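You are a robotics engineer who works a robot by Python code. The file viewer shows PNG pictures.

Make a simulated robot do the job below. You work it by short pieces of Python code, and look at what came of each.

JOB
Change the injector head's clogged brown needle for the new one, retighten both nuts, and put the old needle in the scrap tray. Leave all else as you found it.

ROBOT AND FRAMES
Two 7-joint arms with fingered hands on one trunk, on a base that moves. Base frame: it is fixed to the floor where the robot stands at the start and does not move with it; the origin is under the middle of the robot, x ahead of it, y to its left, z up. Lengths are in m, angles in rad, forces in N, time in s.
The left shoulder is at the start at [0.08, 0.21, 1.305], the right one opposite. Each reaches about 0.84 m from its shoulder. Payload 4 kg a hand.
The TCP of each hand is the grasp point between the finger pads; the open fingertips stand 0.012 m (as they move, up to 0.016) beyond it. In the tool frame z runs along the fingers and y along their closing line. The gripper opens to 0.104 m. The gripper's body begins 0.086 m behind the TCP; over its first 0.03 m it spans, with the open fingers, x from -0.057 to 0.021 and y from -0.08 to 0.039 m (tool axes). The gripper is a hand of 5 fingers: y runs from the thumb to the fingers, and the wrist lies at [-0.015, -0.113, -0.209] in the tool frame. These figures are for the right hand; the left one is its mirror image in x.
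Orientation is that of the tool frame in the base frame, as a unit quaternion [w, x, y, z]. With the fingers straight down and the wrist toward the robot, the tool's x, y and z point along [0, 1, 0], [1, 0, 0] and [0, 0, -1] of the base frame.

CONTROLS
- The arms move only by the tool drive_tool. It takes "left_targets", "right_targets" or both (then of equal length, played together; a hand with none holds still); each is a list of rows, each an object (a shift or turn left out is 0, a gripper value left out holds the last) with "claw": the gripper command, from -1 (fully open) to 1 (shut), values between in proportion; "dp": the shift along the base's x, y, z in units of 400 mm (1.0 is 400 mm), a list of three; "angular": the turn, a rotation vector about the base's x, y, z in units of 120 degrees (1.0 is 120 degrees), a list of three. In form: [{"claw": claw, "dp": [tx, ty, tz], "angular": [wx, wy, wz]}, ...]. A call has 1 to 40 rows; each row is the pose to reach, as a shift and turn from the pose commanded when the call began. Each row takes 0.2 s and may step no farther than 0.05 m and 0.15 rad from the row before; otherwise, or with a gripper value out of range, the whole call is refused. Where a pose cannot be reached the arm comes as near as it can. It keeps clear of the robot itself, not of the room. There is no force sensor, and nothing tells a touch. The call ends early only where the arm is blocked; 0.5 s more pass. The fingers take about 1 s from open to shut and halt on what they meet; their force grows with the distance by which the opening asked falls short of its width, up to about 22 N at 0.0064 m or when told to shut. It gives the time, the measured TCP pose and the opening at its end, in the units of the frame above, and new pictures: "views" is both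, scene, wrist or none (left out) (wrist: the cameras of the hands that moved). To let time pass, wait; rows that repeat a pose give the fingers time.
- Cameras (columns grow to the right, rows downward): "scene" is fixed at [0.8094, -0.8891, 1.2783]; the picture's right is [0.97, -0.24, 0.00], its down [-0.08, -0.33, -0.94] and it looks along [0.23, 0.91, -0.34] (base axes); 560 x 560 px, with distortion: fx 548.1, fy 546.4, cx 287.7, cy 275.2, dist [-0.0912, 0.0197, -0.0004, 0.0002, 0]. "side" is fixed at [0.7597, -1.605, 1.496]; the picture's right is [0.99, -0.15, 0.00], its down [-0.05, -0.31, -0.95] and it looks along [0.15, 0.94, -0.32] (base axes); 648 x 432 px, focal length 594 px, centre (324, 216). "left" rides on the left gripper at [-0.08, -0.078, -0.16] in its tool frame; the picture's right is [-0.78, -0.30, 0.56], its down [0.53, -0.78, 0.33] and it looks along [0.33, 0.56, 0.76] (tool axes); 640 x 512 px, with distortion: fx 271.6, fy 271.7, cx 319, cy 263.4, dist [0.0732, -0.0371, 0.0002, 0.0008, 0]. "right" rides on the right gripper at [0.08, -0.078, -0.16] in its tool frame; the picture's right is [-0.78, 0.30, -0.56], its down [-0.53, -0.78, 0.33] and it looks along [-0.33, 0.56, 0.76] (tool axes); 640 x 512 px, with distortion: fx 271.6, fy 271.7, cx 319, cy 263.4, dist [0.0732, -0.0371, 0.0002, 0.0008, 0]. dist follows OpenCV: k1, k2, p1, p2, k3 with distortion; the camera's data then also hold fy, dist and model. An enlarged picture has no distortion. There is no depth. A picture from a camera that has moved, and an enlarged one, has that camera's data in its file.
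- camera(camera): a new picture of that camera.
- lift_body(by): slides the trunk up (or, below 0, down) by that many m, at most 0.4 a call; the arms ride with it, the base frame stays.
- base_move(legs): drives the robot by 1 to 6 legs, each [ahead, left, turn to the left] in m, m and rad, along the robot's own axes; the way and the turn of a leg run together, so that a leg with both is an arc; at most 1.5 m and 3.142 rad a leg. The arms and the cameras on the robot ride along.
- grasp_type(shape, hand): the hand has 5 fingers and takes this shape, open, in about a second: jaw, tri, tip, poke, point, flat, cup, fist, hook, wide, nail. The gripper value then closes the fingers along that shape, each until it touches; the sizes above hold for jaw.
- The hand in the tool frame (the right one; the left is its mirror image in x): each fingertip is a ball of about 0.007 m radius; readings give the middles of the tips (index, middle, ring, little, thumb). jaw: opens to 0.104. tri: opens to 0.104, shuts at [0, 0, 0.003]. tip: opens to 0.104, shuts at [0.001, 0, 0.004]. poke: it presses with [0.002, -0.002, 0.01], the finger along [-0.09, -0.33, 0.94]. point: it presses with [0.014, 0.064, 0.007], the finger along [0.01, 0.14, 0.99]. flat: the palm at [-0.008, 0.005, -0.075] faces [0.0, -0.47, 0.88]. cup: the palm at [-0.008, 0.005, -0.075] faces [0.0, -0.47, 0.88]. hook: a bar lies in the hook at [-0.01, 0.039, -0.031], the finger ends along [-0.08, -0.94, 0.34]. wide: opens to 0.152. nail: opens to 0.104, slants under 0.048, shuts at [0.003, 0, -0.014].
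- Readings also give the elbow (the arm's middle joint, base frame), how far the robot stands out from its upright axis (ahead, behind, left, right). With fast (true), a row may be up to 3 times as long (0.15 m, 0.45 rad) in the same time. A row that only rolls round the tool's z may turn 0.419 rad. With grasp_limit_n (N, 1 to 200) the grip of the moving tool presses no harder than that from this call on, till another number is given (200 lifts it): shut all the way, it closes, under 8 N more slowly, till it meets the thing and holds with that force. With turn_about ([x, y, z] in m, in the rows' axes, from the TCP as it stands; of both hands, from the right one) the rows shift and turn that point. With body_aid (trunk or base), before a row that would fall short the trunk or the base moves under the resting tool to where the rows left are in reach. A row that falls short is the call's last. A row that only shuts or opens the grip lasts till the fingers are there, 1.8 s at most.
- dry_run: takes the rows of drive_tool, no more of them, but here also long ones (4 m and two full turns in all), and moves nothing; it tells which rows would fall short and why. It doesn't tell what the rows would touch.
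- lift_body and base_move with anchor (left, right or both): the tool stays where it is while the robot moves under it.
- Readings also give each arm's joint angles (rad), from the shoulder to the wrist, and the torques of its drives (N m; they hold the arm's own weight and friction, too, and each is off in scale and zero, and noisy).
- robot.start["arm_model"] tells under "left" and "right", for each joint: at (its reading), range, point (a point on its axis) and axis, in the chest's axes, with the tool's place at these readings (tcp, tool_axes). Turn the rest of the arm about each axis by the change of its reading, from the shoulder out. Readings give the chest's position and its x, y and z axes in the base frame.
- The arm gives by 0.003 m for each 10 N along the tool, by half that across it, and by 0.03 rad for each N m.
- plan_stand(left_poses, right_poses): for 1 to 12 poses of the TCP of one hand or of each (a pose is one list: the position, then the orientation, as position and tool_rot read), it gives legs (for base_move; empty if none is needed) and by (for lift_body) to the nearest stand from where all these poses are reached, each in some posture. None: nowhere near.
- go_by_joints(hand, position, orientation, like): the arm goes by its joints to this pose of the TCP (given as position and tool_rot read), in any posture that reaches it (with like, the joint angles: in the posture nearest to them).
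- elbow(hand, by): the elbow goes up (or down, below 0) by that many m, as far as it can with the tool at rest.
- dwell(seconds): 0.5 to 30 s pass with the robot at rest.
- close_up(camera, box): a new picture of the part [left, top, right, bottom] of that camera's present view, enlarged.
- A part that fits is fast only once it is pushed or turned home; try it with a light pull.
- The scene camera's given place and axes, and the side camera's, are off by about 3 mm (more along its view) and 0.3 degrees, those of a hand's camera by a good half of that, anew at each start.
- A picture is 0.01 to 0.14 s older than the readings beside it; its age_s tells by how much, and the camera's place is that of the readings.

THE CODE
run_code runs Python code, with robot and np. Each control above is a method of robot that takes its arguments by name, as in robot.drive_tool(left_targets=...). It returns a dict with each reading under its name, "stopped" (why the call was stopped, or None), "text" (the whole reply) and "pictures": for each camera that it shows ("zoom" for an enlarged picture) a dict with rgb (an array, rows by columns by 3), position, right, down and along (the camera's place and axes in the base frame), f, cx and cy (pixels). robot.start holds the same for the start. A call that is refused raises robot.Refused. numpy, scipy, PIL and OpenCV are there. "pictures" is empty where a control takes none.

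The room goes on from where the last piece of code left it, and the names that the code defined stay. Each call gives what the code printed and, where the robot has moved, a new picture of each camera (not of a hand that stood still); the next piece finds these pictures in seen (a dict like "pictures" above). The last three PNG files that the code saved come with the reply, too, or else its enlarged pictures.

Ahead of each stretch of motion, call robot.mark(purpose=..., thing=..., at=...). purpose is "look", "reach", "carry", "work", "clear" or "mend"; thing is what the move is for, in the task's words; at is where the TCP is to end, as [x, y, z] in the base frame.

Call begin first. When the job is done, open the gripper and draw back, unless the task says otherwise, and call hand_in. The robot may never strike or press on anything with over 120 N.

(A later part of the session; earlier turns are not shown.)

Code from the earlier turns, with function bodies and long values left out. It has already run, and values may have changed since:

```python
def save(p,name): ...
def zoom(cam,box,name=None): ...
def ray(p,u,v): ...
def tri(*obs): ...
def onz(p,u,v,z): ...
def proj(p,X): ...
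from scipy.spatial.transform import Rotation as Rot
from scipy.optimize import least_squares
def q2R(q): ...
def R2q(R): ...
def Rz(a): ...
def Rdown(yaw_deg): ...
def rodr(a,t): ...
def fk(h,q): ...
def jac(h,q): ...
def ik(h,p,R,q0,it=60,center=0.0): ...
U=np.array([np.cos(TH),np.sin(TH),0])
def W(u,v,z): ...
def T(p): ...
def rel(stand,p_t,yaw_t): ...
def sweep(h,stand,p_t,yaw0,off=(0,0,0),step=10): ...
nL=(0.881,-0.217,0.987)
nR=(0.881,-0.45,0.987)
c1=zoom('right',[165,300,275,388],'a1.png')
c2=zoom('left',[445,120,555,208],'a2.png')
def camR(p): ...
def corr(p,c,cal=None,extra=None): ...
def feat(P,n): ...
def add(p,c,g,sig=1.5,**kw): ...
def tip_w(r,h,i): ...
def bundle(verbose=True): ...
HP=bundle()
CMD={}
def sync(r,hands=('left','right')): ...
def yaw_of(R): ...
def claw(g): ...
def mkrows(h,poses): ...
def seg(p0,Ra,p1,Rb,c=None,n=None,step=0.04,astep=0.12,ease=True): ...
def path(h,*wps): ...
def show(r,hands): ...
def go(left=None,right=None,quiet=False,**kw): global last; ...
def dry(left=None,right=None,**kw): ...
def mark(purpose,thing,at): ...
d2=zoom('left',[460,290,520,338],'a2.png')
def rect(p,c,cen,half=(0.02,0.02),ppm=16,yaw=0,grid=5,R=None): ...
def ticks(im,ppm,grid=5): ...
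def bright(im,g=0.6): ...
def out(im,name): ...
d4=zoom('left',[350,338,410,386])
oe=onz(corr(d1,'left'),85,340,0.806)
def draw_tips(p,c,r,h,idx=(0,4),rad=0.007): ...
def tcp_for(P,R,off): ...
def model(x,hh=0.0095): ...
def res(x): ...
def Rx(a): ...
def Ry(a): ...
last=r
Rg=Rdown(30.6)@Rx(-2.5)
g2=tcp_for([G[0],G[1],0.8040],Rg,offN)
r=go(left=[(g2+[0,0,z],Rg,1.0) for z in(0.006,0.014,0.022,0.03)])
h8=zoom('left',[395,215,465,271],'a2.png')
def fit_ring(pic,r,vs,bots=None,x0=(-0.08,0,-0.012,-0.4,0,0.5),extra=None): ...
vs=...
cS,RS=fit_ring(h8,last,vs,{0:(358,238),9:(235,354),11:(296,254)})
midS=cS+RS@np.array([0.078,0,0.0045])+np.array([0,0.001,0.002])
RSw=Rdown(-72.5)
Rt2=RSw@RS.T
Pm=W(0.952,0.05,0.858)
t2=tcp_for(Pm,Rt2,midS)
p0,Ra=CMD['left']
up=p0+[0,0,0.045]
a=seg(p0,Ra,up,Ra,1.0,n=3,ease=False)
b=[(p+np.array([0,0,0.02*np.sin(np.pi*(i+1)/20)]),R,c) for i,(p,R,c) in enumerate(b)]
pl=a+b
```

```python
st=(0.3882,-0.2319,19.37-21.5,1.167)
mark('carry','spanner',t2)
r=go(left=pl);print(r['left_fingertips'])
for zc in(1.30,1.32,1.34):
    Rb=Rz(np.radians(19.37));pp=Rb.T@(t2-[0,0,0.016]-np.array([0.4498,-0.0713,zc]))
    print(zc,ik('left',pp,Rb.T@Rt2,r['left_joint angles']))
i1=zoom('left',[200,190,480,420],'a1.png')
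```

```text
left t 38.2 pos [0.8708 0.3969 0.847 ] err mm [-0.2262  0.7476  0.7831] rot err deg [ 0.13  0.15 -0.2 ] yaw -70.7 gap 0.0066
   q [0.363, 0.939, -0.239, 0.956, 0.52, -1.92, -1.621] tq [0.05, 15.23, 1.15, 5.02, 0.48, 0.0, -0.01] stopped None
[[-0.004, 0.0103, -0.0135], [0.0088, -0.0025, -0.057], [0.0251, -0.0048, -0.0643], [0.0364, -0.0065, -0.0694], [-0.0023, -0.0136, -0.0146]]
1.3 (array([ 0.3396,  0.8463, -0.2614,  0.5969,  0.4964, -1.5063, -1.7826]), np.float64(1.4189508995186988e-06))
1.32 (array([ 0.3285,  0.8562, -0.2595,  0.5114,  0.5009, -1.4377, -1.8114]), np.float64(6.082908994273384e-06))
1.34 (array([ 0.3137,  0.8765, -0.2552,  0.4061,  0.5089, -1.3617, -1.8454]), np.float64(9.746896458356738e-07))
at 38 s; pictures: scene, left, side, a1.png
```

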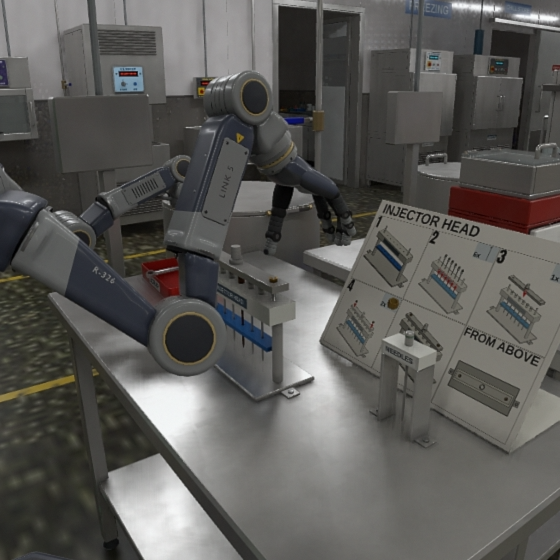

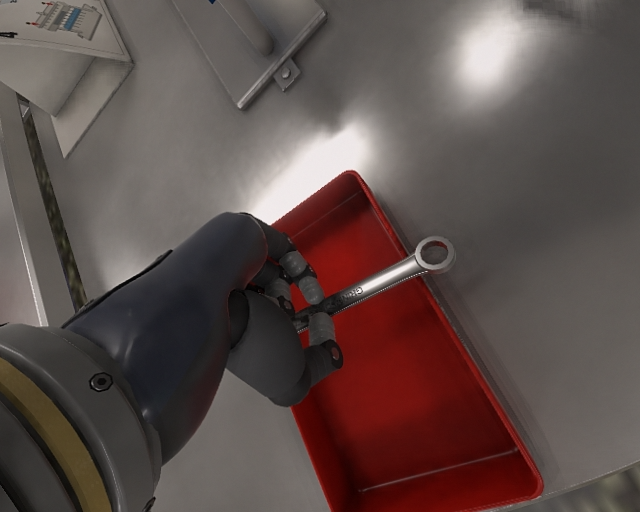

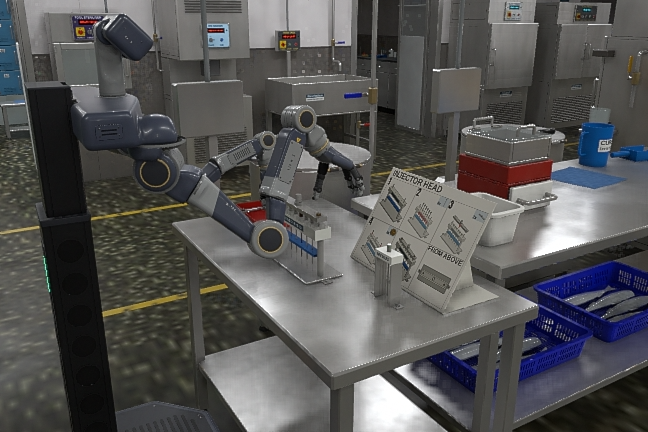

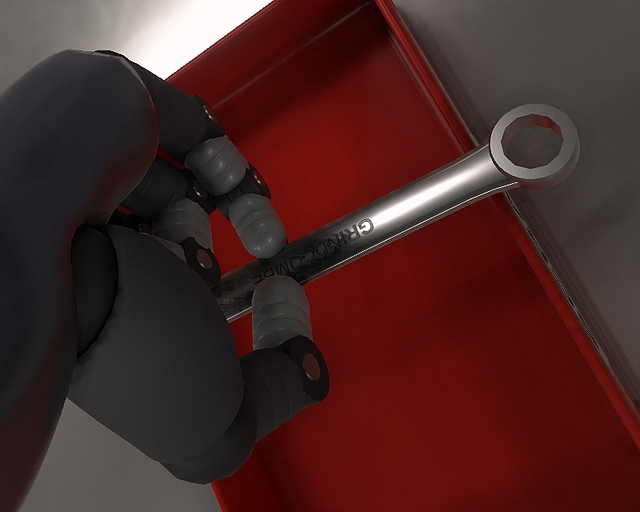

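```python
S4=dict(seen)
mark('carry','spanner',t2)
r=robot.lift_body(by=0.16,anchor='left');last=r;print(r['text']);sync(r)
i2=zoom('scene',[130,225,223,318],'a1.png')
i3=zoom('left',[200,150,560,510],'a2.png')
```

```text
time: 41.2
left_position: [0.8711, 0.3973, 0.847]
left_tool_rot: [-0.166, 0.971, 0.168, -0.037]
left_finger_gap: 0.0066
left_shape: nail
left_fingertips: [[-0.004, 0.0103, -0.0135], [0.0088, -0.0025, -0.057], [0.0251, -0.0048, -0.0643], [0.0364, -0.0065, -0.0694], [-0.0023, -0.0136, -0.0146]]
left_joint angles: [0.339, 0.838, -0.26, 0.595, 0.494, -1.492, -1.789]
left_joint torques: [0.31, 13.86, 0.76, 5.94, 0.43, -0.21, 0.06]
left_elbow: [0.6113, 0.2885, 1.1093]
right_position: [1.027, -0.1177, 1.208]
right_tool_rot: [0.0, 0.578, 0.816, -0.001]
right_finger_gap: 0.1037
right_shape: jaw
right_fingertips: [[0.0059, 0.0583, 0.003], [-0.0111, 0.0589, 0.0043], [-0.0285, 0.0596, -0.0002], [-0.0435, 0.0573, -0.0186], [0.0002, -0.0592, 0.0015]]
right_joint angles: [0.417, 1.007, -0.368, 1.763, 0.417, -2.018, 0.213]
right_joint torques: [-0.56, 12.46, 2.59, 1.61, -0.07, 0.86, -0.07]
right_elbow: [0.8345, -0.2716, 1.1503]
trunk travel left (down, up): [-0.7, 0.14]
robot x, y, heading: [0.4462, -0.0735, 0.338]
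stands out: [0.62, 0.27, 0.388, 0.378]
chest position: [0.4502, -0.07, 1.3241]
chest axes: [[0.9424, 0.3345, -0.0031], [-0.3345, 0.9424, -0.0001], [0.0029, 0.0011, 1.0]]
at 41 s; pictures: scene, right, side, a1.png, a2.png
```

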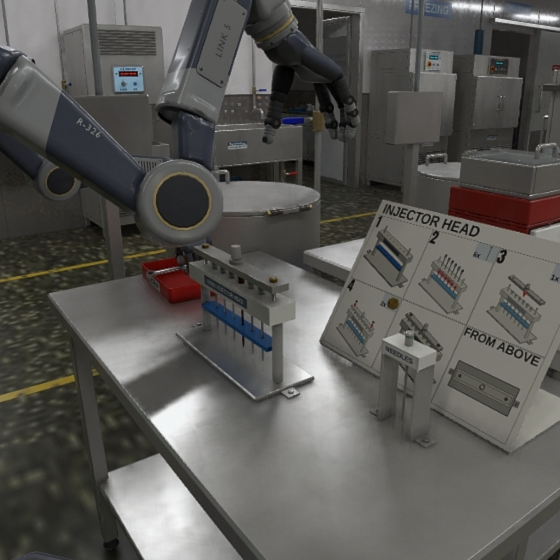

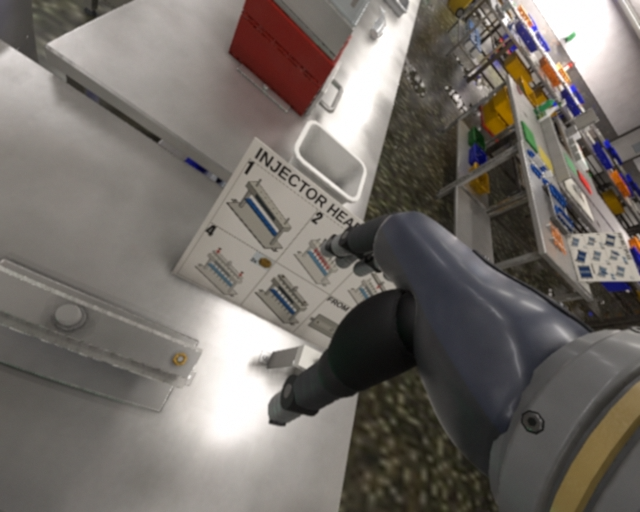

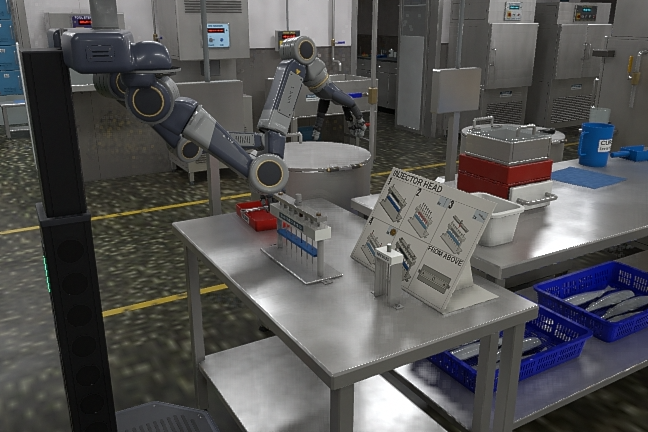

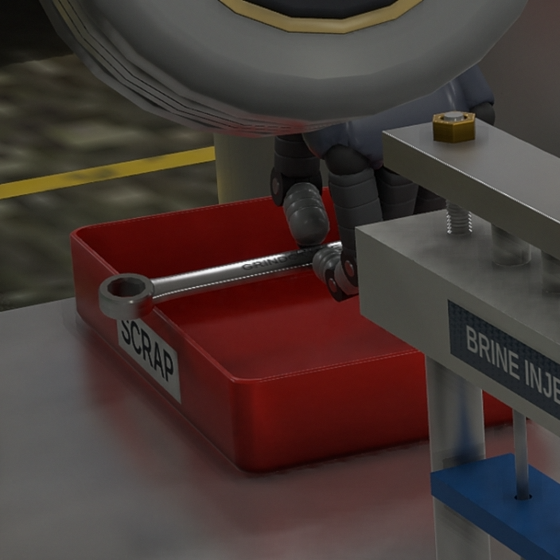

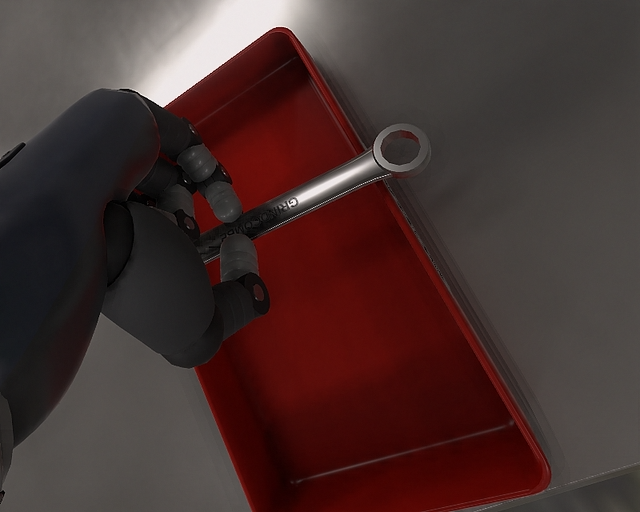

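```python
X,rs=tri((corr(i2,'scene'),126,287),(corr(i3,'left'),401,147));print('ring top',X,T(X),rs)
Rt=q2R(last['left_tool_rot']);pt=np.array(last['left_position']);print('in tool',Rt.T@(X-pt))
# front rim: plane-plane intersection
def plane(q,a,b):
    o,d1=ray(q,*a);o,d2=ray(q,*b);n=np.cross(d1,d2);return o,n/np.linalg.norm(n)
def hit(q,uv,pl_):
    o,d=ray(q,*uv);return o+d*((pl_[0]-o)@pl_[1])/(d@pl_[1])
pl_=plane(corr(i2,'scene'),(75,238),(228,374))
print('front rim',T(hit(corr(i3,'left'),(305,52),pl_)),T(hit(corr(i3,'left'),(541,452),pl_)))
for z in(0.836,0.84):
  print('back rim',T(onz(corr(i3,'left'),198,372,z)),T(onz(corr(i3,'left'),253,509,z)))
out(ticks(rect(i3,'left',W(0.952,0.05,0.839),(0.11,0.14),2.4,yaw=17.5),2.4,10),'a1.png')
```

```text
ring top [0.7903 0.3742 0.8558] [0.8724 0.0586 0.8558] [0.1, 0.1]
in tool [-0.084  -0.0078 -0.0051]
front rim [ 0.8814 -0.0066  0.841 ] [0.8967 0.1803 0.8392]
back rim [1.0228 0.0996 0.836 ] [1.0284 0.1673 0.836 ]
back rim [1.0198 0.0991 0.84  ] [1.0253 0.1653 0.84  ]
at 41 s; pictures: a1.png
```

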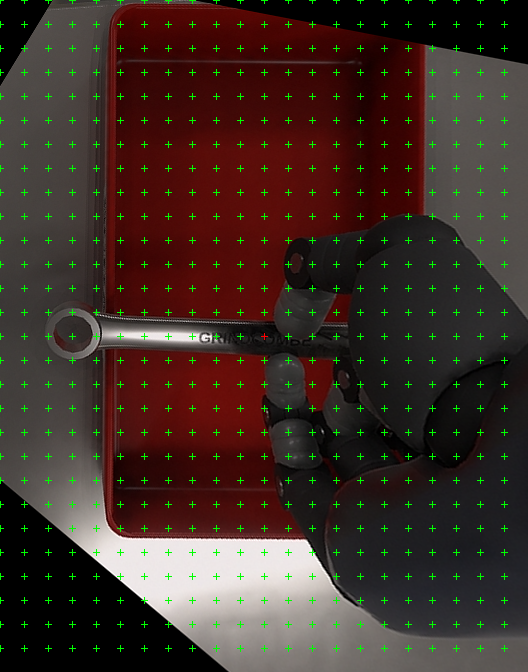

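```python
p0,Ra=CMD['left'];p1=p0+[0,0,-0.014]+0.001*U
mark('carry','spanner',p1)
r=go(left=seg(p0,Ra,p1,Ra,1.0,n=4))
i4=zoom('scene',[130,225,223,318],'a1.png')
r=go(left=[(p1,Ra,claw(0.018)),(p1,Ra,claw(0.034))])
i5=zoom('scene',[130,225,223,318],'a2.png')
i6=zoom('left',[200,150,560,510],'a3.png')
```

```text
left t 42.5 pos [0.8728 0.398  0.8329] err mm [ 0.7696  0.3335 -0.1   ] rot err deg [-0.02  0.11  0.02] yaw -70.6 gap 0.0067
   q [0.328, 0.852, -0.258, 0.525, 0.497, -1.442, -1.81] tq [-0.22, 14.43, 0.82, 5.31, 0.43, 0.04, -0.05] stopped None
left t 44.2 pos [0.8729 0.3981 0.8328] err mm [ 0.8696  0.4335 -0.2   ] rot err deg [-0.02  0.11  0.02] yaw -70.6 gap 0.0344
   q [0.328, 0.85, -0.258, 0.525, 0.497, -1.442, -1.81] tq [0.06, 14.11, 0.72, 5.5, 0.41, -0.11, 0.01] stopped None
at 44 s; pictures: scene, left, side, a1.png, a2.png, a3.png
```

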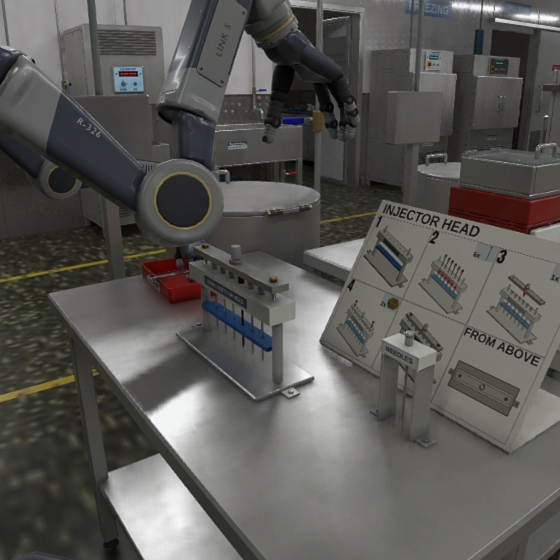

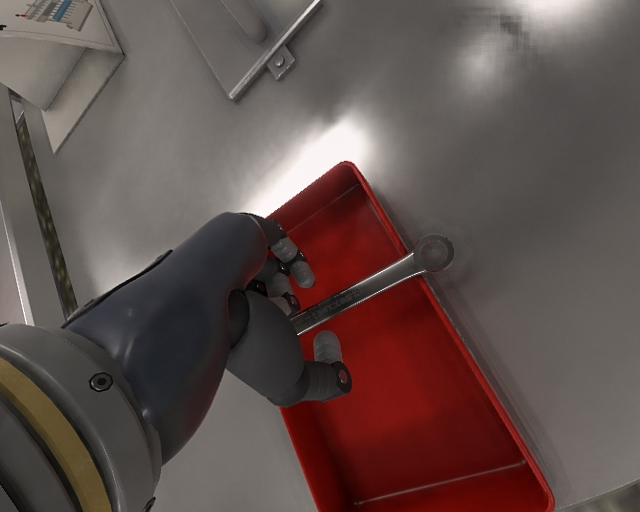

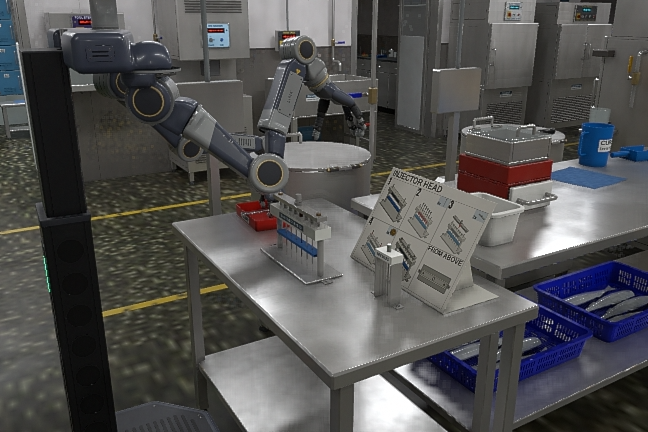

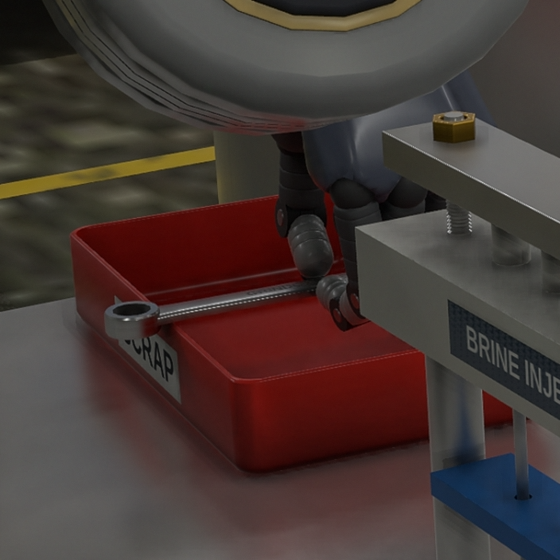

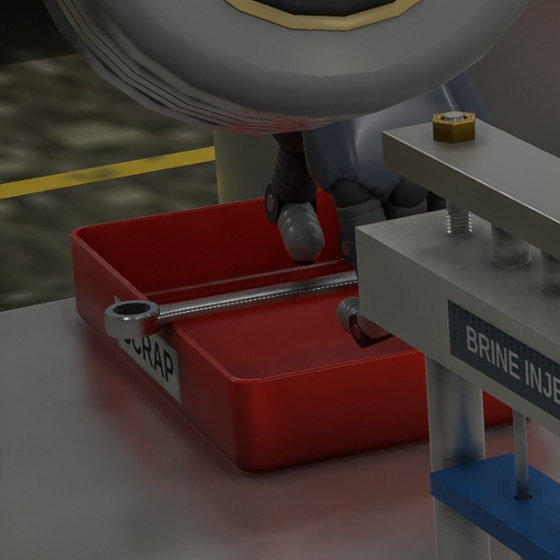

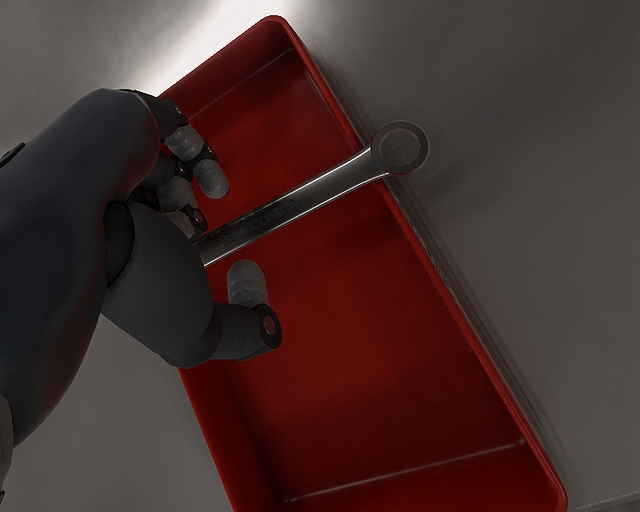

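```python
X,rs=tri((corr(i5,'scene'),131,309),(corr(i6,'left'),399,146));print('ring top',X,T(X),rs)
Hh=onz(corr(i6,'left'),230,240,X[2]-0.002);d=Hh-X;ya=np.degrees(np.arctan2(d[1],d[0]));print('handle dir',ya)
dS=np.array([np.cos(np.radians(ya)),np.sin(np.radians(ya)),0])
G=X+0.047*dS-[0,0,0.0045];Rg=Rdown(ya-90)
g1=G+[0,0,0.028]
mark('reach','spanner',g1)
p0,Ra=CMD['left']
r=go(left=seg(p0,Ra,p0+[0,0,0.012],Ra,None,n=1)+seg(p0+[0,0,0.012],Ra,g1,Rg,None,n=4))
r=robot.grasp_type(shape='tri',hand='left');last=r
g2=tcp_for(G+[0,0,0.002],Rg,np.array([0,-0.0015,0.0034]))
r=go(left=seg(g1,Rg,g2+[0,0,0.008],Rg,claw(0.026),n=3)+seg(g2+[0,0,0.008],Rg,g2,Rg,claw(0.026),n=2));print(r['left_fingertips'],[tip_w(r,'left',i) for i in(0,1,4)],G)
i7=zoom('scene',[140,240,200,300],'a1.png')
i8=zoom('left',[200,220,430,410],'a2.png')
```

```text
ring top [0.7922 0.374  0.8466] [0.8741 0.0577 0.8466] [0.8, 0.8]
handle dir 17.623156512657093
left t 45.7 pos [0.8358 0.3882 0.8703] err mm [-1.1766 -0.0551  0.2397] rot err deg [ 0.15 -0.21  0.32] yaw -72.1 gap 0.0344
   q [0.475, 0.789, -0.133, 0.663, 0.686, -1.71, -1.988] tq [-0.3, 13.88, 0.46, 5.15, 0.66, -0.23, 0.07] stopped None
left t 48.1 pos [0.8369 0.3862 0.8474] err mm [-0.5307 -0.6255 -0.0603] rot err deg [ 0.02 -0.11  0.21] yaw -72.2 gap 0.0279
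   q [0.464, 0.803, -0.134, 0.56, 0.682, -1.639, -2.035] tq [0.22, 13.73, 0.7, 5.43, 0.73, -0.33, 0.01] stopped None
[[-0.0097, 0.0198, 0.0034], [0.009, 0.0207, 0.0039], [0.0254, -0.0069, -0.055], [0.0358, -0.0083, -0.0624], [0.0006, -0.0226, 0.0035]] [array([0.8337, 0.3644, 0.844 ]), array([0.8518, 0.3693, 0.8435]), array([0.8306, 0.4079, 0.8439])] [0.837  0.3883 0.8421]
at 48 s; pictures: scene, left, side, a1.png, a2.png
```

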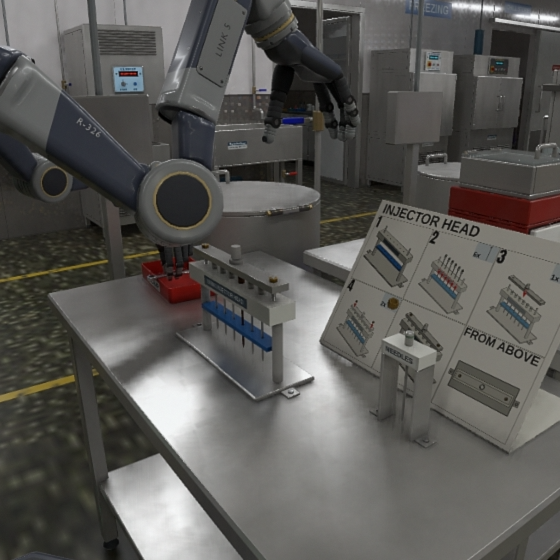

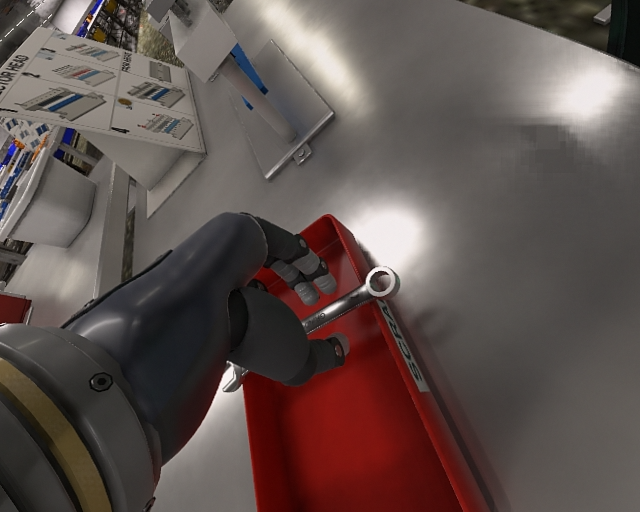

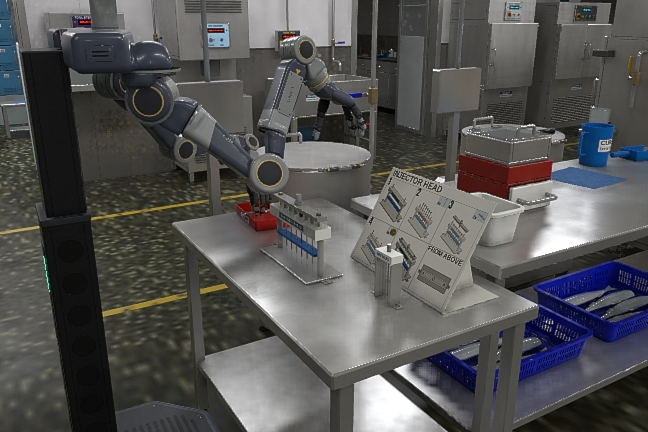

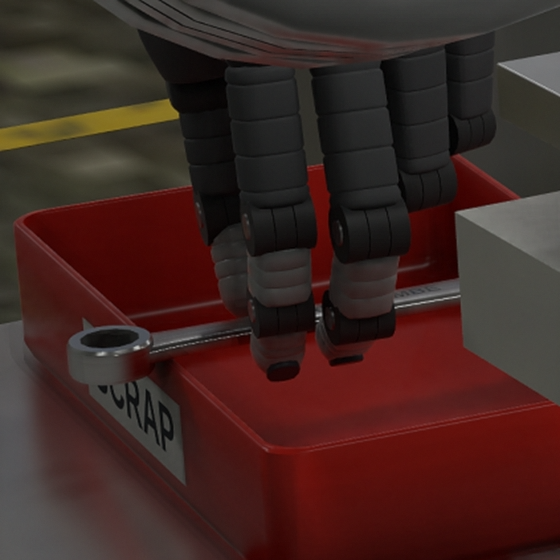

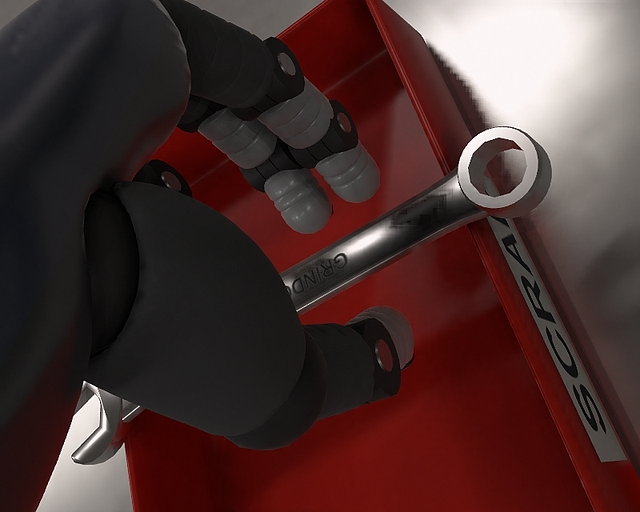

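```python
g3=g2-[0,0,0.0017]
mark('reach','spanner',g3)
r=go(left=[(g3,Rg,claw(0.024))])
r=go(left=[(g3,Rg,1.0)],grasp_limit_n=7);print(r['left_fingertips'],[tip_w(r,'left',i) for i in(0,1,4)],G)
j1=zoom('scene',[140,240,200,300],'a1.png')
j2=zoom('left',[200,220,430,410],'a2.png')
```

```text
left t 48.8 pos [0.8367 0.3862 0.8455] err mm [-0.7307 -0.6255 -0.2603] rot err deg [ 0.04 -0.23  0.21] yaw -72.2 gap 0.023
   q [0.463, 0.805, -0.134, 0.553, 0.682, -1.634, -2.039] tq [0.04, 13.65, 0.7, 5.57, 0.72, -0.37, 0.05] stopped None
left t 50.1 pos [0.8367 0.3864 0.8454] err mm [-0.7307 -0.4255 -0.3603] rot err deg [ 0.04 -0.23  0.21] yaw -72.2 gap 0.0072
   q [0.464, 0.805, -0.134, 0.553, 0.682, -1.634, -2.039] tq [0.08, 13.23, 0.73, 5.6, 0.76, -0.43, 0.03] stopped None
[[-0.0081, 0.0101, 0.004], [0.0083, 0.0113, 0.0039], [0.0245, -0.0065, -0.0587], [0.0359, -0.0069, -0.0664], [0.0004, -0.0129, 0.0023]] [array([0.8321, 0.3743, 0.8414]), array([0.8481, 0.3782, 0.8415]), array([0.8331, 0.3988, 0.8431])] [0.837  0.3883 0.8421]
at 50 s; pictures: scene, left, side, a1.png, a2.png
```

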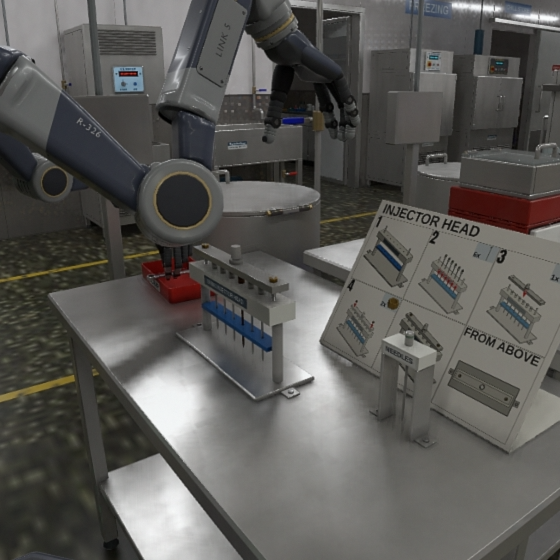

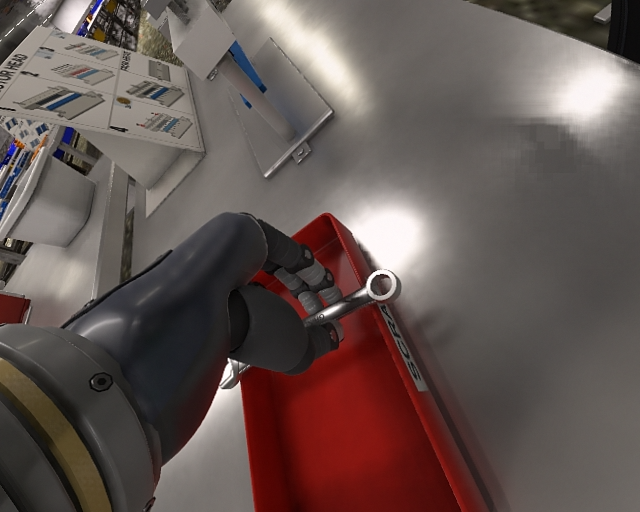

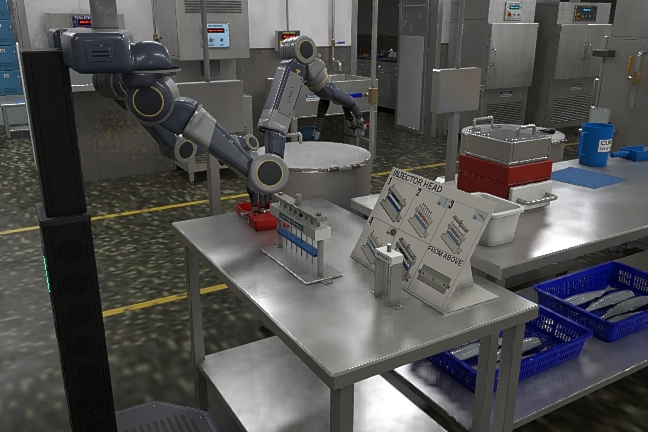

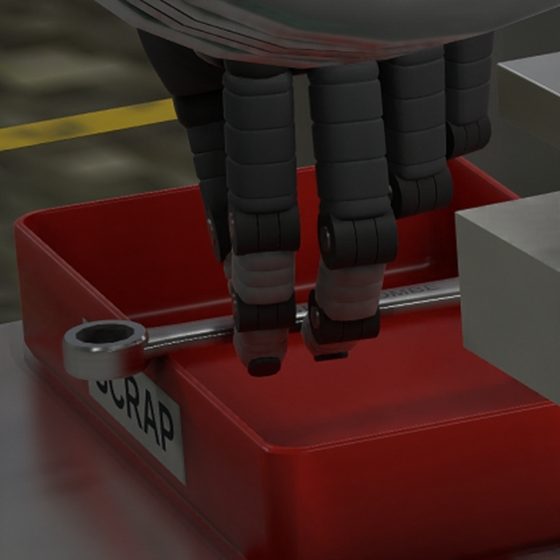

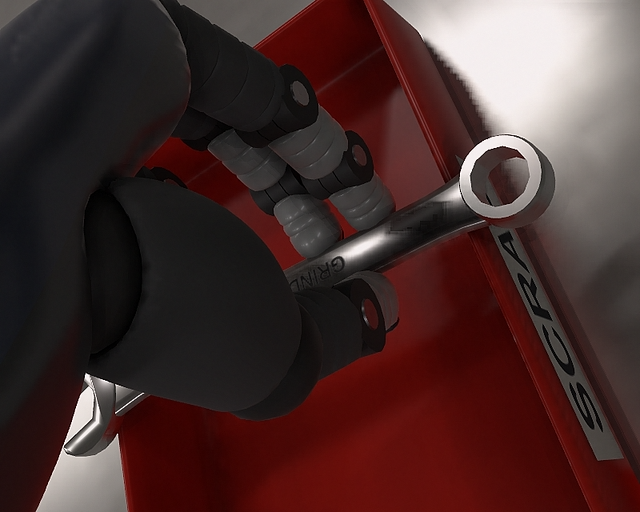

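```python
regripTCP=(g3.copy(),Rg.copy())
mark('carry','spanner',g3+[0,0,0.03])
r=go(left=[(g3,Rg,1.0)]+[(g3+[0,0,z],Rg,1.0) for z in(0.005,0.015,0.03)],grasp_limit_n=200);print(r['left_fingertips'])
j3=zoom('scene',[135,225,205,295],'a1.png')
j4=zoom('left',[200,220,430,410],'a2.png')
j5=zoom('left',[355,258,415,314],'a3.png')
```

```text
left t 51.4 pos [0.8355 0.3868 0.8773] err mm [-1.9307 -0.0255  1.5397] rot err deg [ 0.15 -0.21  0.32] yaw -72.1 gap 0.0034
   q [0.471, 0.789, -0.129, 0.684, 0.684, -1.728, -1.97] tq [-0.4, 14.04, 0.87, 5.31, 0.87, -0.27, -0.01] stopped None
[[-0.0081, 0.0088, 0.0046], [0.0069, 0.0115, 0.0045], [0.0252, -0.0036, -0.0654], [0.0364, -0.005, -0.0694], [0.0007, -0.0117, 0.0032]]
at 51 s; pictures: scene, left, side, a1.png, a2.png, a3.png
```

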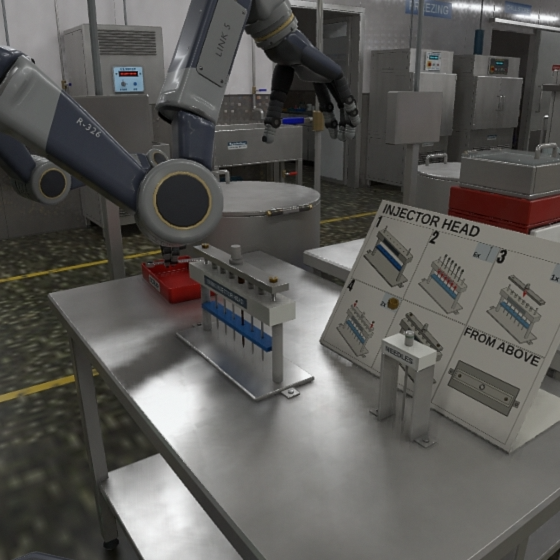

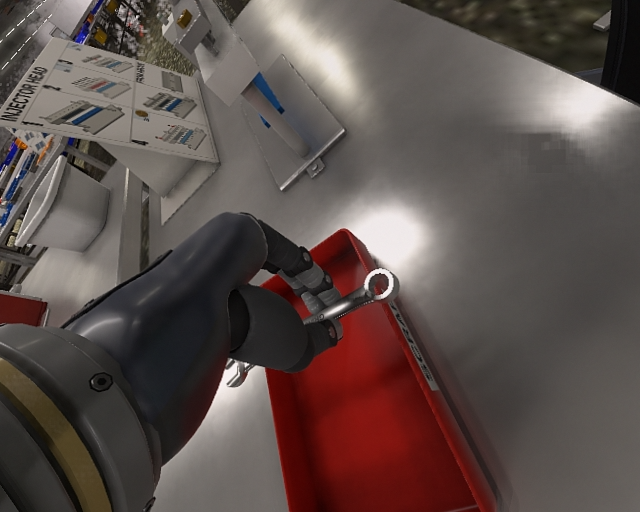

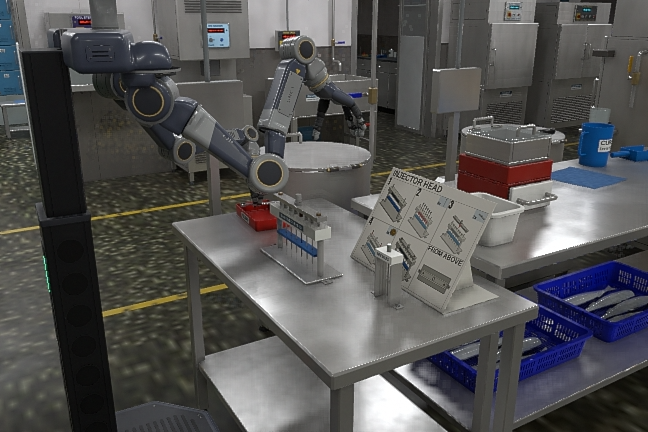

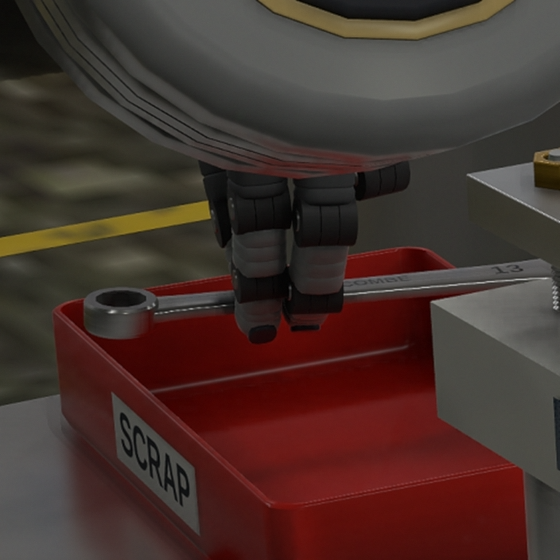

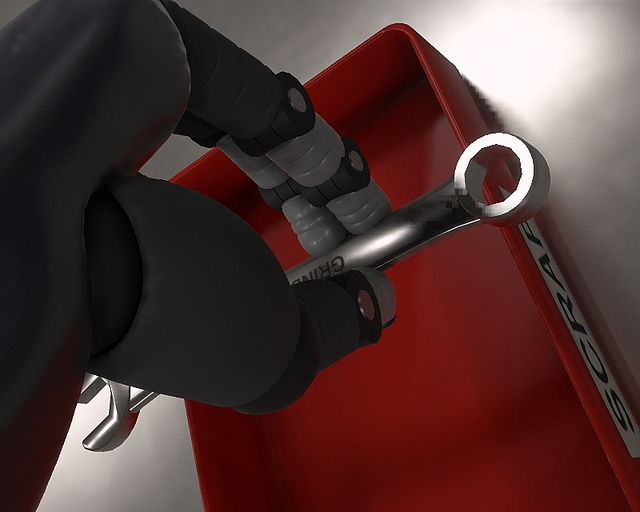

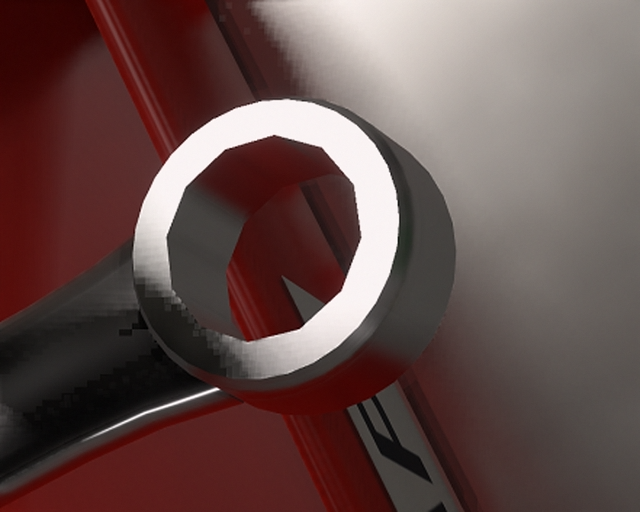

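```python
zt=0.8015
ringc=onz(corr(d2,'left'),290,241,zt+0.009)
def from_rect(cen,ppm,size,yaw,u,v): return np.array(cen)+Rz(np.radians(yaw))@np.array([(u-size/2)/ppm,-(v-size/2)/ppm,0])*1e-3
def replane(q,P,z): o=q['position'];return o+(P-o)*(z-o[2])/(P[2]-o[2])
qd=corr(d4,'left')
J={k:replane(qd,from_rect(oe,14,616,-54,*uv),zt+0.0058) for k,uv in dict(tipA=(183,225),inA=(376,188),inB=(422,374),tipB=(233,425)).items()}
sd=(J['inA']-J['tipA'])/np.linalg.norm(J['inA']-J['tipA'])+(J['inB']-J['tipB'])/np.linalg.norm(J['inB']-J['tipB']);sd/=np.linalg.norm(sd)
seat=(J['inA']+J['inB'])/2-0.0039*sd
ax=seat-ringc;ax[2]=0;L=np.linalg.norm(ax);ax/=L;Rs=np.array([ax,np.cross([0,0,-1.],ax),[0,0,-1.]]).T
SP={k:np.r_[(Rs.T@(P-ringc))[:2],-0.0029] for k,P in J.items()}
SP['seat']=np.array([L,0,0]);SP['ring']=np.array([0,0,-0.0045]);slot=Rs.T@(-sd)
print(L,SP,'slot opens toward',np.degrees(np.arctan2(slot[1],slot[0])))
j6=zoom('left',[212,352,272,400]);out(bright(j6['rgb'],0.7),'a1.png')
```

```text
0.15055614844907297 {'tipA': array([ 0.1622,  0.0046, -0.0029]), 'inA': array([ 0.1486,  0.0075, -0.0029]), 'inB': array([ 0.145 , -0.0056, -0.0029]), 'tipB': array([ 0.1584, -0.0095, -0.0029]), 'seat': array([0.1506, 0.    , 0.    ]), 'ring': array([ 0.    ,  0.    , -0.0045])} slot opens toward -14.216186237717514
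at 51 s; pictures: a1.png
```

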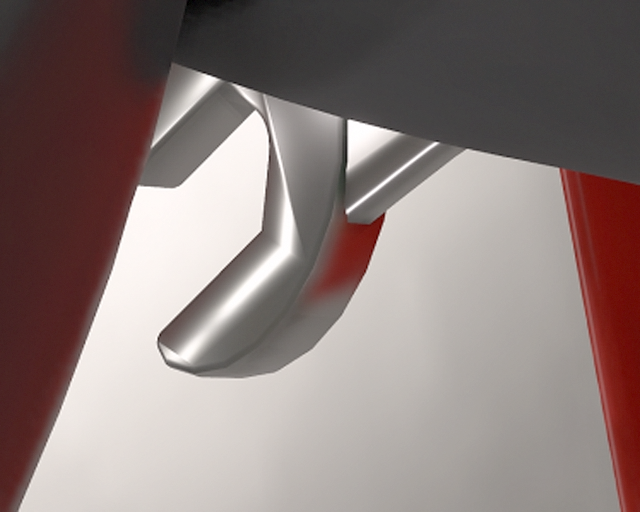

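```python
def fit_sp(r,obs,x0=None,verbose=True):
    """obs: list of (corrected pic, point in spanner frame, (u,v), sigma)"""
    Rt=q2R(r['left_tool_rot']);pt=np.array(r['left_position'])
    def pose(x): return pt+Rt@x[:3],Rt@Rot.from_rotvec(x[3:]).as_matrix()
    def res(x):
        c,Rm=pose(x);return np.concatenate([(proj(q,c+Rm@P)-uv)/s for q,P,uv,s in obs])
    s=least_squares(res,[-0.047,0,0.003,0,0,0] if x0 is None else x0)
    Rm=Rot.from_rotvec(s.x[3:]).as_matrix()
    if verbose: print('ring',s.x[:3],'rot deg',np.degrees(s.x[3:]),'seat in tool',s.x[:3]+Rm@SP['seat'],'res',s.fun.round(1))
    return s.x
def ringv(k,z=-0.0045): t=np.radians(90+30*k);return np.array([0.00755*np.cos(t),0.00755*np.sin(t),z])
q5=corr(j5,'left');q6=corr(j6,'left');q3=corr(j3,'scene')
vs=[(273,135),(322,144),(354,181),(361,236),(342,290),(302,329),(249,343),(201,328),(172,289),(168,237),(187,186),(225,149)]
obs=[(q5,ringv(k+1),v,1.5) for k,v in enumerate(vs)]
obs+=[(q6,SP['tipB'],(159,342),3),(q6,SP['inB'],(263,231),3),(q6,SP['inA'],(222,80),3),(q6,SP['tipA']+[0,0,0.0058],(176,187),3),(q3,SP['ring'],(121,298),2)]
xS=fit_sp(last,obs)
obs=[(q5,ringv(k),v,1.5) for k,v in enumerate(vs)]+obs[12:]
xS2=fit_sp(last,obs)
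def hexang(q,vs,z):
    P=np.array([onz(q,u,v,z) for u,v in vs]);c=P.mean(0);a=np.arctan2(*(P-c)[:,1::-1].T)
    return c,np.degrees(np.angle(np.exp(6j*a).mean())/6),np.linalg.norm(P-c,axis=1).mean()
print(hexang(corr(c1,'right'),[(333,199),(365,247),(341,302),(279,311),(247,262),(275,205)],0.989))
print(hexang(corr(c2,'left'),[(345,177),(380,204),(357,245),(300,259),(266,233),(290,193)],0.989))
for zc in(1.324,1.40):
    st=(0.3882,-0.2319,19.37-21.5,zc)
    print(zc,sweep('left',st,nL,-80,(0.103,0,0.003)),sweep('left',st,nR,-80,(0.103,0,0.003)),sweep('right',st,nL,20),sweep('right',st,nR,0))
```

```text
ring [-0.0443 -0.0059  0.0005] rot deg [ 2.6281 -3.4062  2.905 ] seat in tool [0.1058 0.0015 0.0096] res [ 0.7 -0.7 -0.2  1.5  0.3  1.7  1.   0.3  0.6 -0.  -0.6 -0.2  0.2 -0.9
  0.8 -1.2  0.2 -0.9 -1.1 -0.2 -1.1  0.2 -0.4 -0.1 -0.6 -0.3 -0.9  0.5
  0.3  1.3  1.4 -1.   2.4 -1.3]
ring [-0.046  -0.0115 -0.0081] rot deg [22.8865 -4.9044  6.2139] seat in tool [0.1031 0.0019 0.0076] res [-17.2  17.4 -17.6   0.6 -11.5 -18.3  -1.4 -33.4   8.5 -37.2  15.  -29.4
  18.5 -13.4  16.6   6.1   9.5  23.8   0.   35.5  -8.3  38.5 -14.5  32.
 -11.8 -14.   -8.2 -10.5  11.1  -6.5   9.6  -3.7  -3.9 -15.8]
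(array([ 0.9843, -0.0923,  0.989 ]), np.float64(21.805152959422685), np.float64(0.007501890814561335))
(array([0.8999, 0.1215, 0.989 ]), np.float64(21.544719229139833), np.float64(0.007450887565152109))
1.324 [-190, 90] [-160, -10] [-60, 170] [-80, 190]
1.4 [-190, 70] [-150, -20] [-110, 150] [-110, 180]
at 51 s; pictures: none, as the robot has not moved
```

```python
NL=feat(HP,'stud_L');NR=feat(HP,'stud_R');ZB=HP['zbar']
SLOT=14.5
def sp_tool(x,seatW,slot_deg,tilt=None):
    """tool pose that puts the spanner's seat at seatW with the slot opening toward slot_deg (world)"""
    Rm=Rot.from_rotvec(x[3:]).as_matrix();Rw=Rdown(slot_deg-SLOT-90)
    if tilt is not None: Rw=Rw@tilt
    Rt=Rw@Rm.T
    return np.array(seatW)-Rt@(x[:3]+Rm@SP['seat']),Rt
def dirv(a): return np.array([np.cos(np.radians(a)),np.sin(np.radians(a)),0])
aL=21.6
hp,hR=sp_tool(xS,[*(NL-0.023*dirv(aL))[:2],ZB+0.008],aL)
mark('carry','spanner',hp)
r=robot.lift_body(by=0.08);last=r;sync(r)
p0,Ra=CMD['left'];print(p0,hp)
mid1=p0+(hp-p0)*np.array([0.35,0.2,0])+[0,0,hp[2]+0.012-p0[2]]
Rmid=Rot.from_rotvec(0.3*Rot.from_matrix(hR@Ra.T).as_rotvec()).as_matrix()@Ra
pre=hp-0.015*dirv(aL)+[0,0,0.012]
pl=seg(p0,Ra,mid1,Rmid,1.0,n=3,ease=False)+seg(mid1,Rmid,pre,hR,1.0,n=7,ease=False)+seg(pre,hR,hp,hR,1.0,n=2)
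print(dry(left=pl))
r=go(left=pl);print(r['left_fingertips'])
k1=zoom('scene',[170,215,240,285],'a1.png')
k2=zoom('left',[195,345,275,409],'a2.png')
k3=zoom('left',[355,258,415,314],'a3.png')
```

```text
[0.8366 0.3879 0.957 ] [0.7732 0.0964 0.9939]
every row is in reach
left fingertips at the last pose, as now bent (base frame): [[0.764, 0.084, 0.989], [0.784, 0.086, 0.991], [0.792, 0.106, 1.06], [0.804, 0.109, 1.065], [0.77, 0.106, 0.99]]
left t 55.8 pos [0.7722 0.0932 0.9925] err mm [-1.0402 -3.2166 -1.3932] rot err deg [-0.23  0.1  -0.15] yaw -80.2 gap 0.0
   q [0.117, 0.133, -0.281, 1.688, 0.742, -1.71, -1.449] tq [0.29, 5.38, 0.25, 5.66, 0.8, 0.19, 0.01] stopped None
[[-0.0079, -0.0015, 0.0022], [0.0107, -0.0043, -0.0019], [0.0252, -0.0036, -0.0654], [0.0364, -0.005, -0.0694], [-0.0016, 0.0091, -0.0042]]
at 56 s; pictures: scene, right, left, side, a1.png, a2.png, a3.png
```

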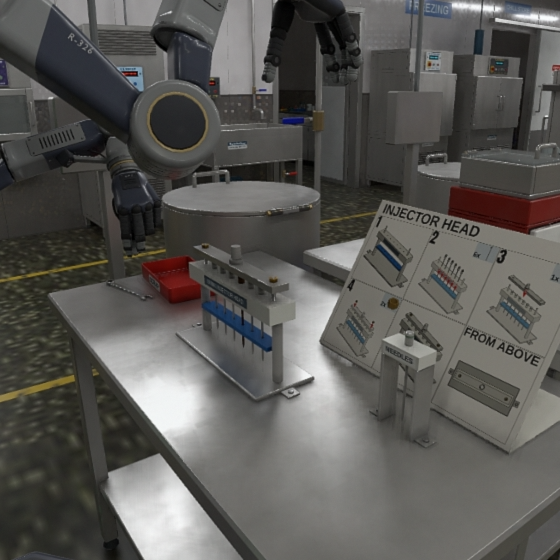

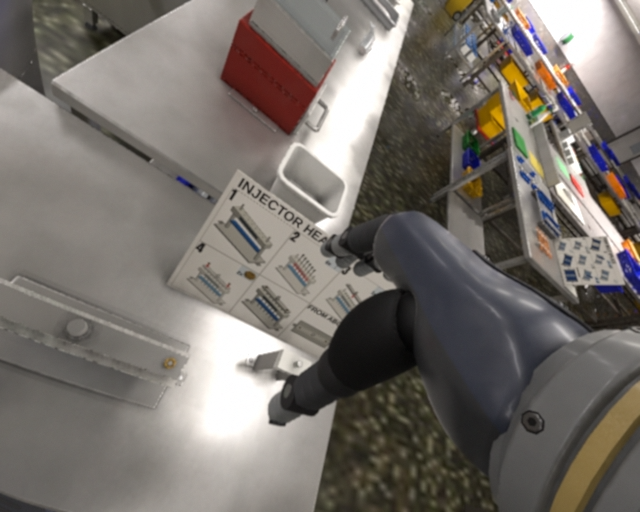

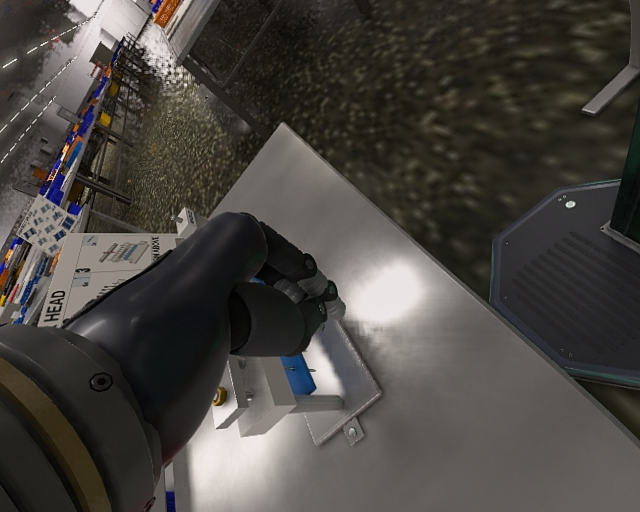

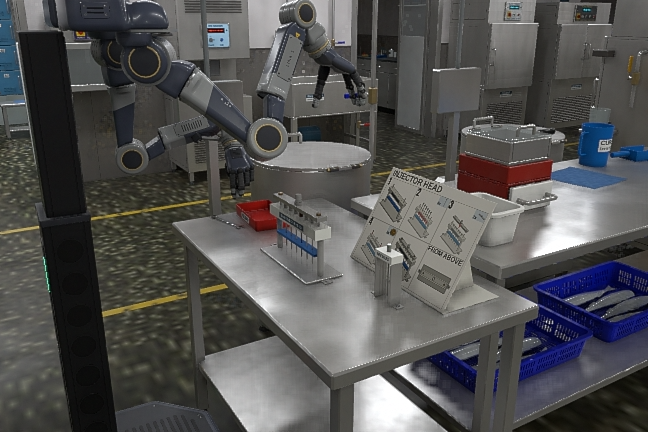

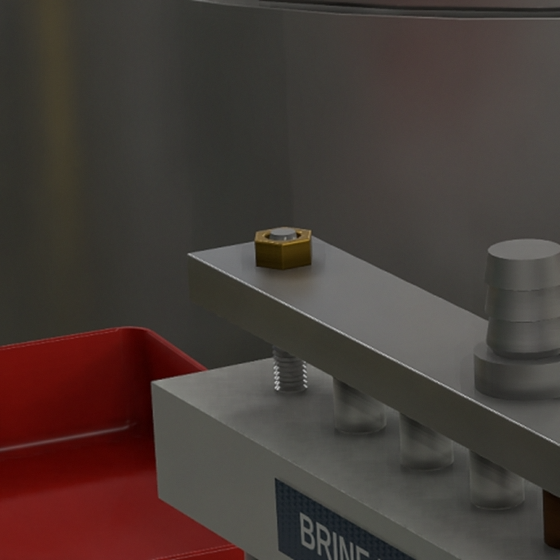

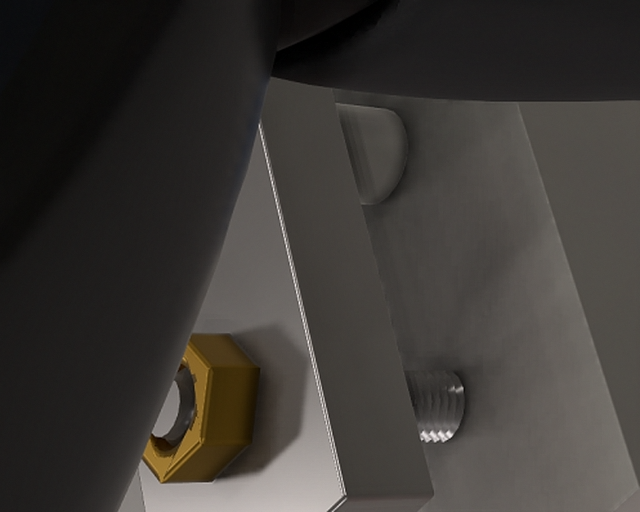

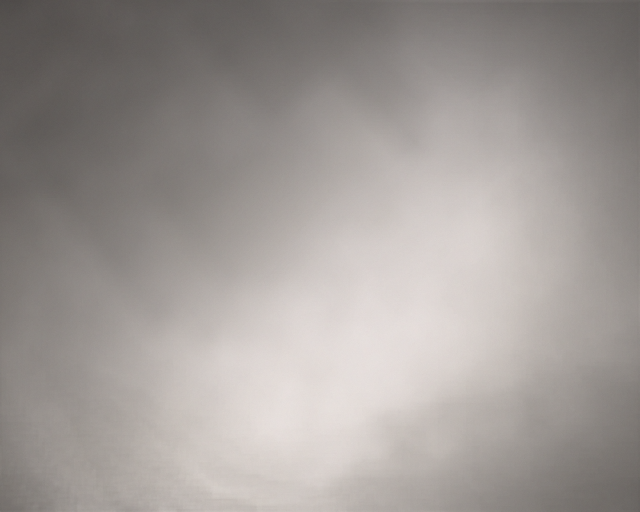

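```python
m1=zoom('scene',[95,235,205,345],'a1.png')
m2=zoom('side',[190,190,298,262],'a2.png')
m3=zoom('left',[260,235,370,345],'a3.png')
```

```text
at 56 s; pictures: a1.png, a2.png, a3.png
```

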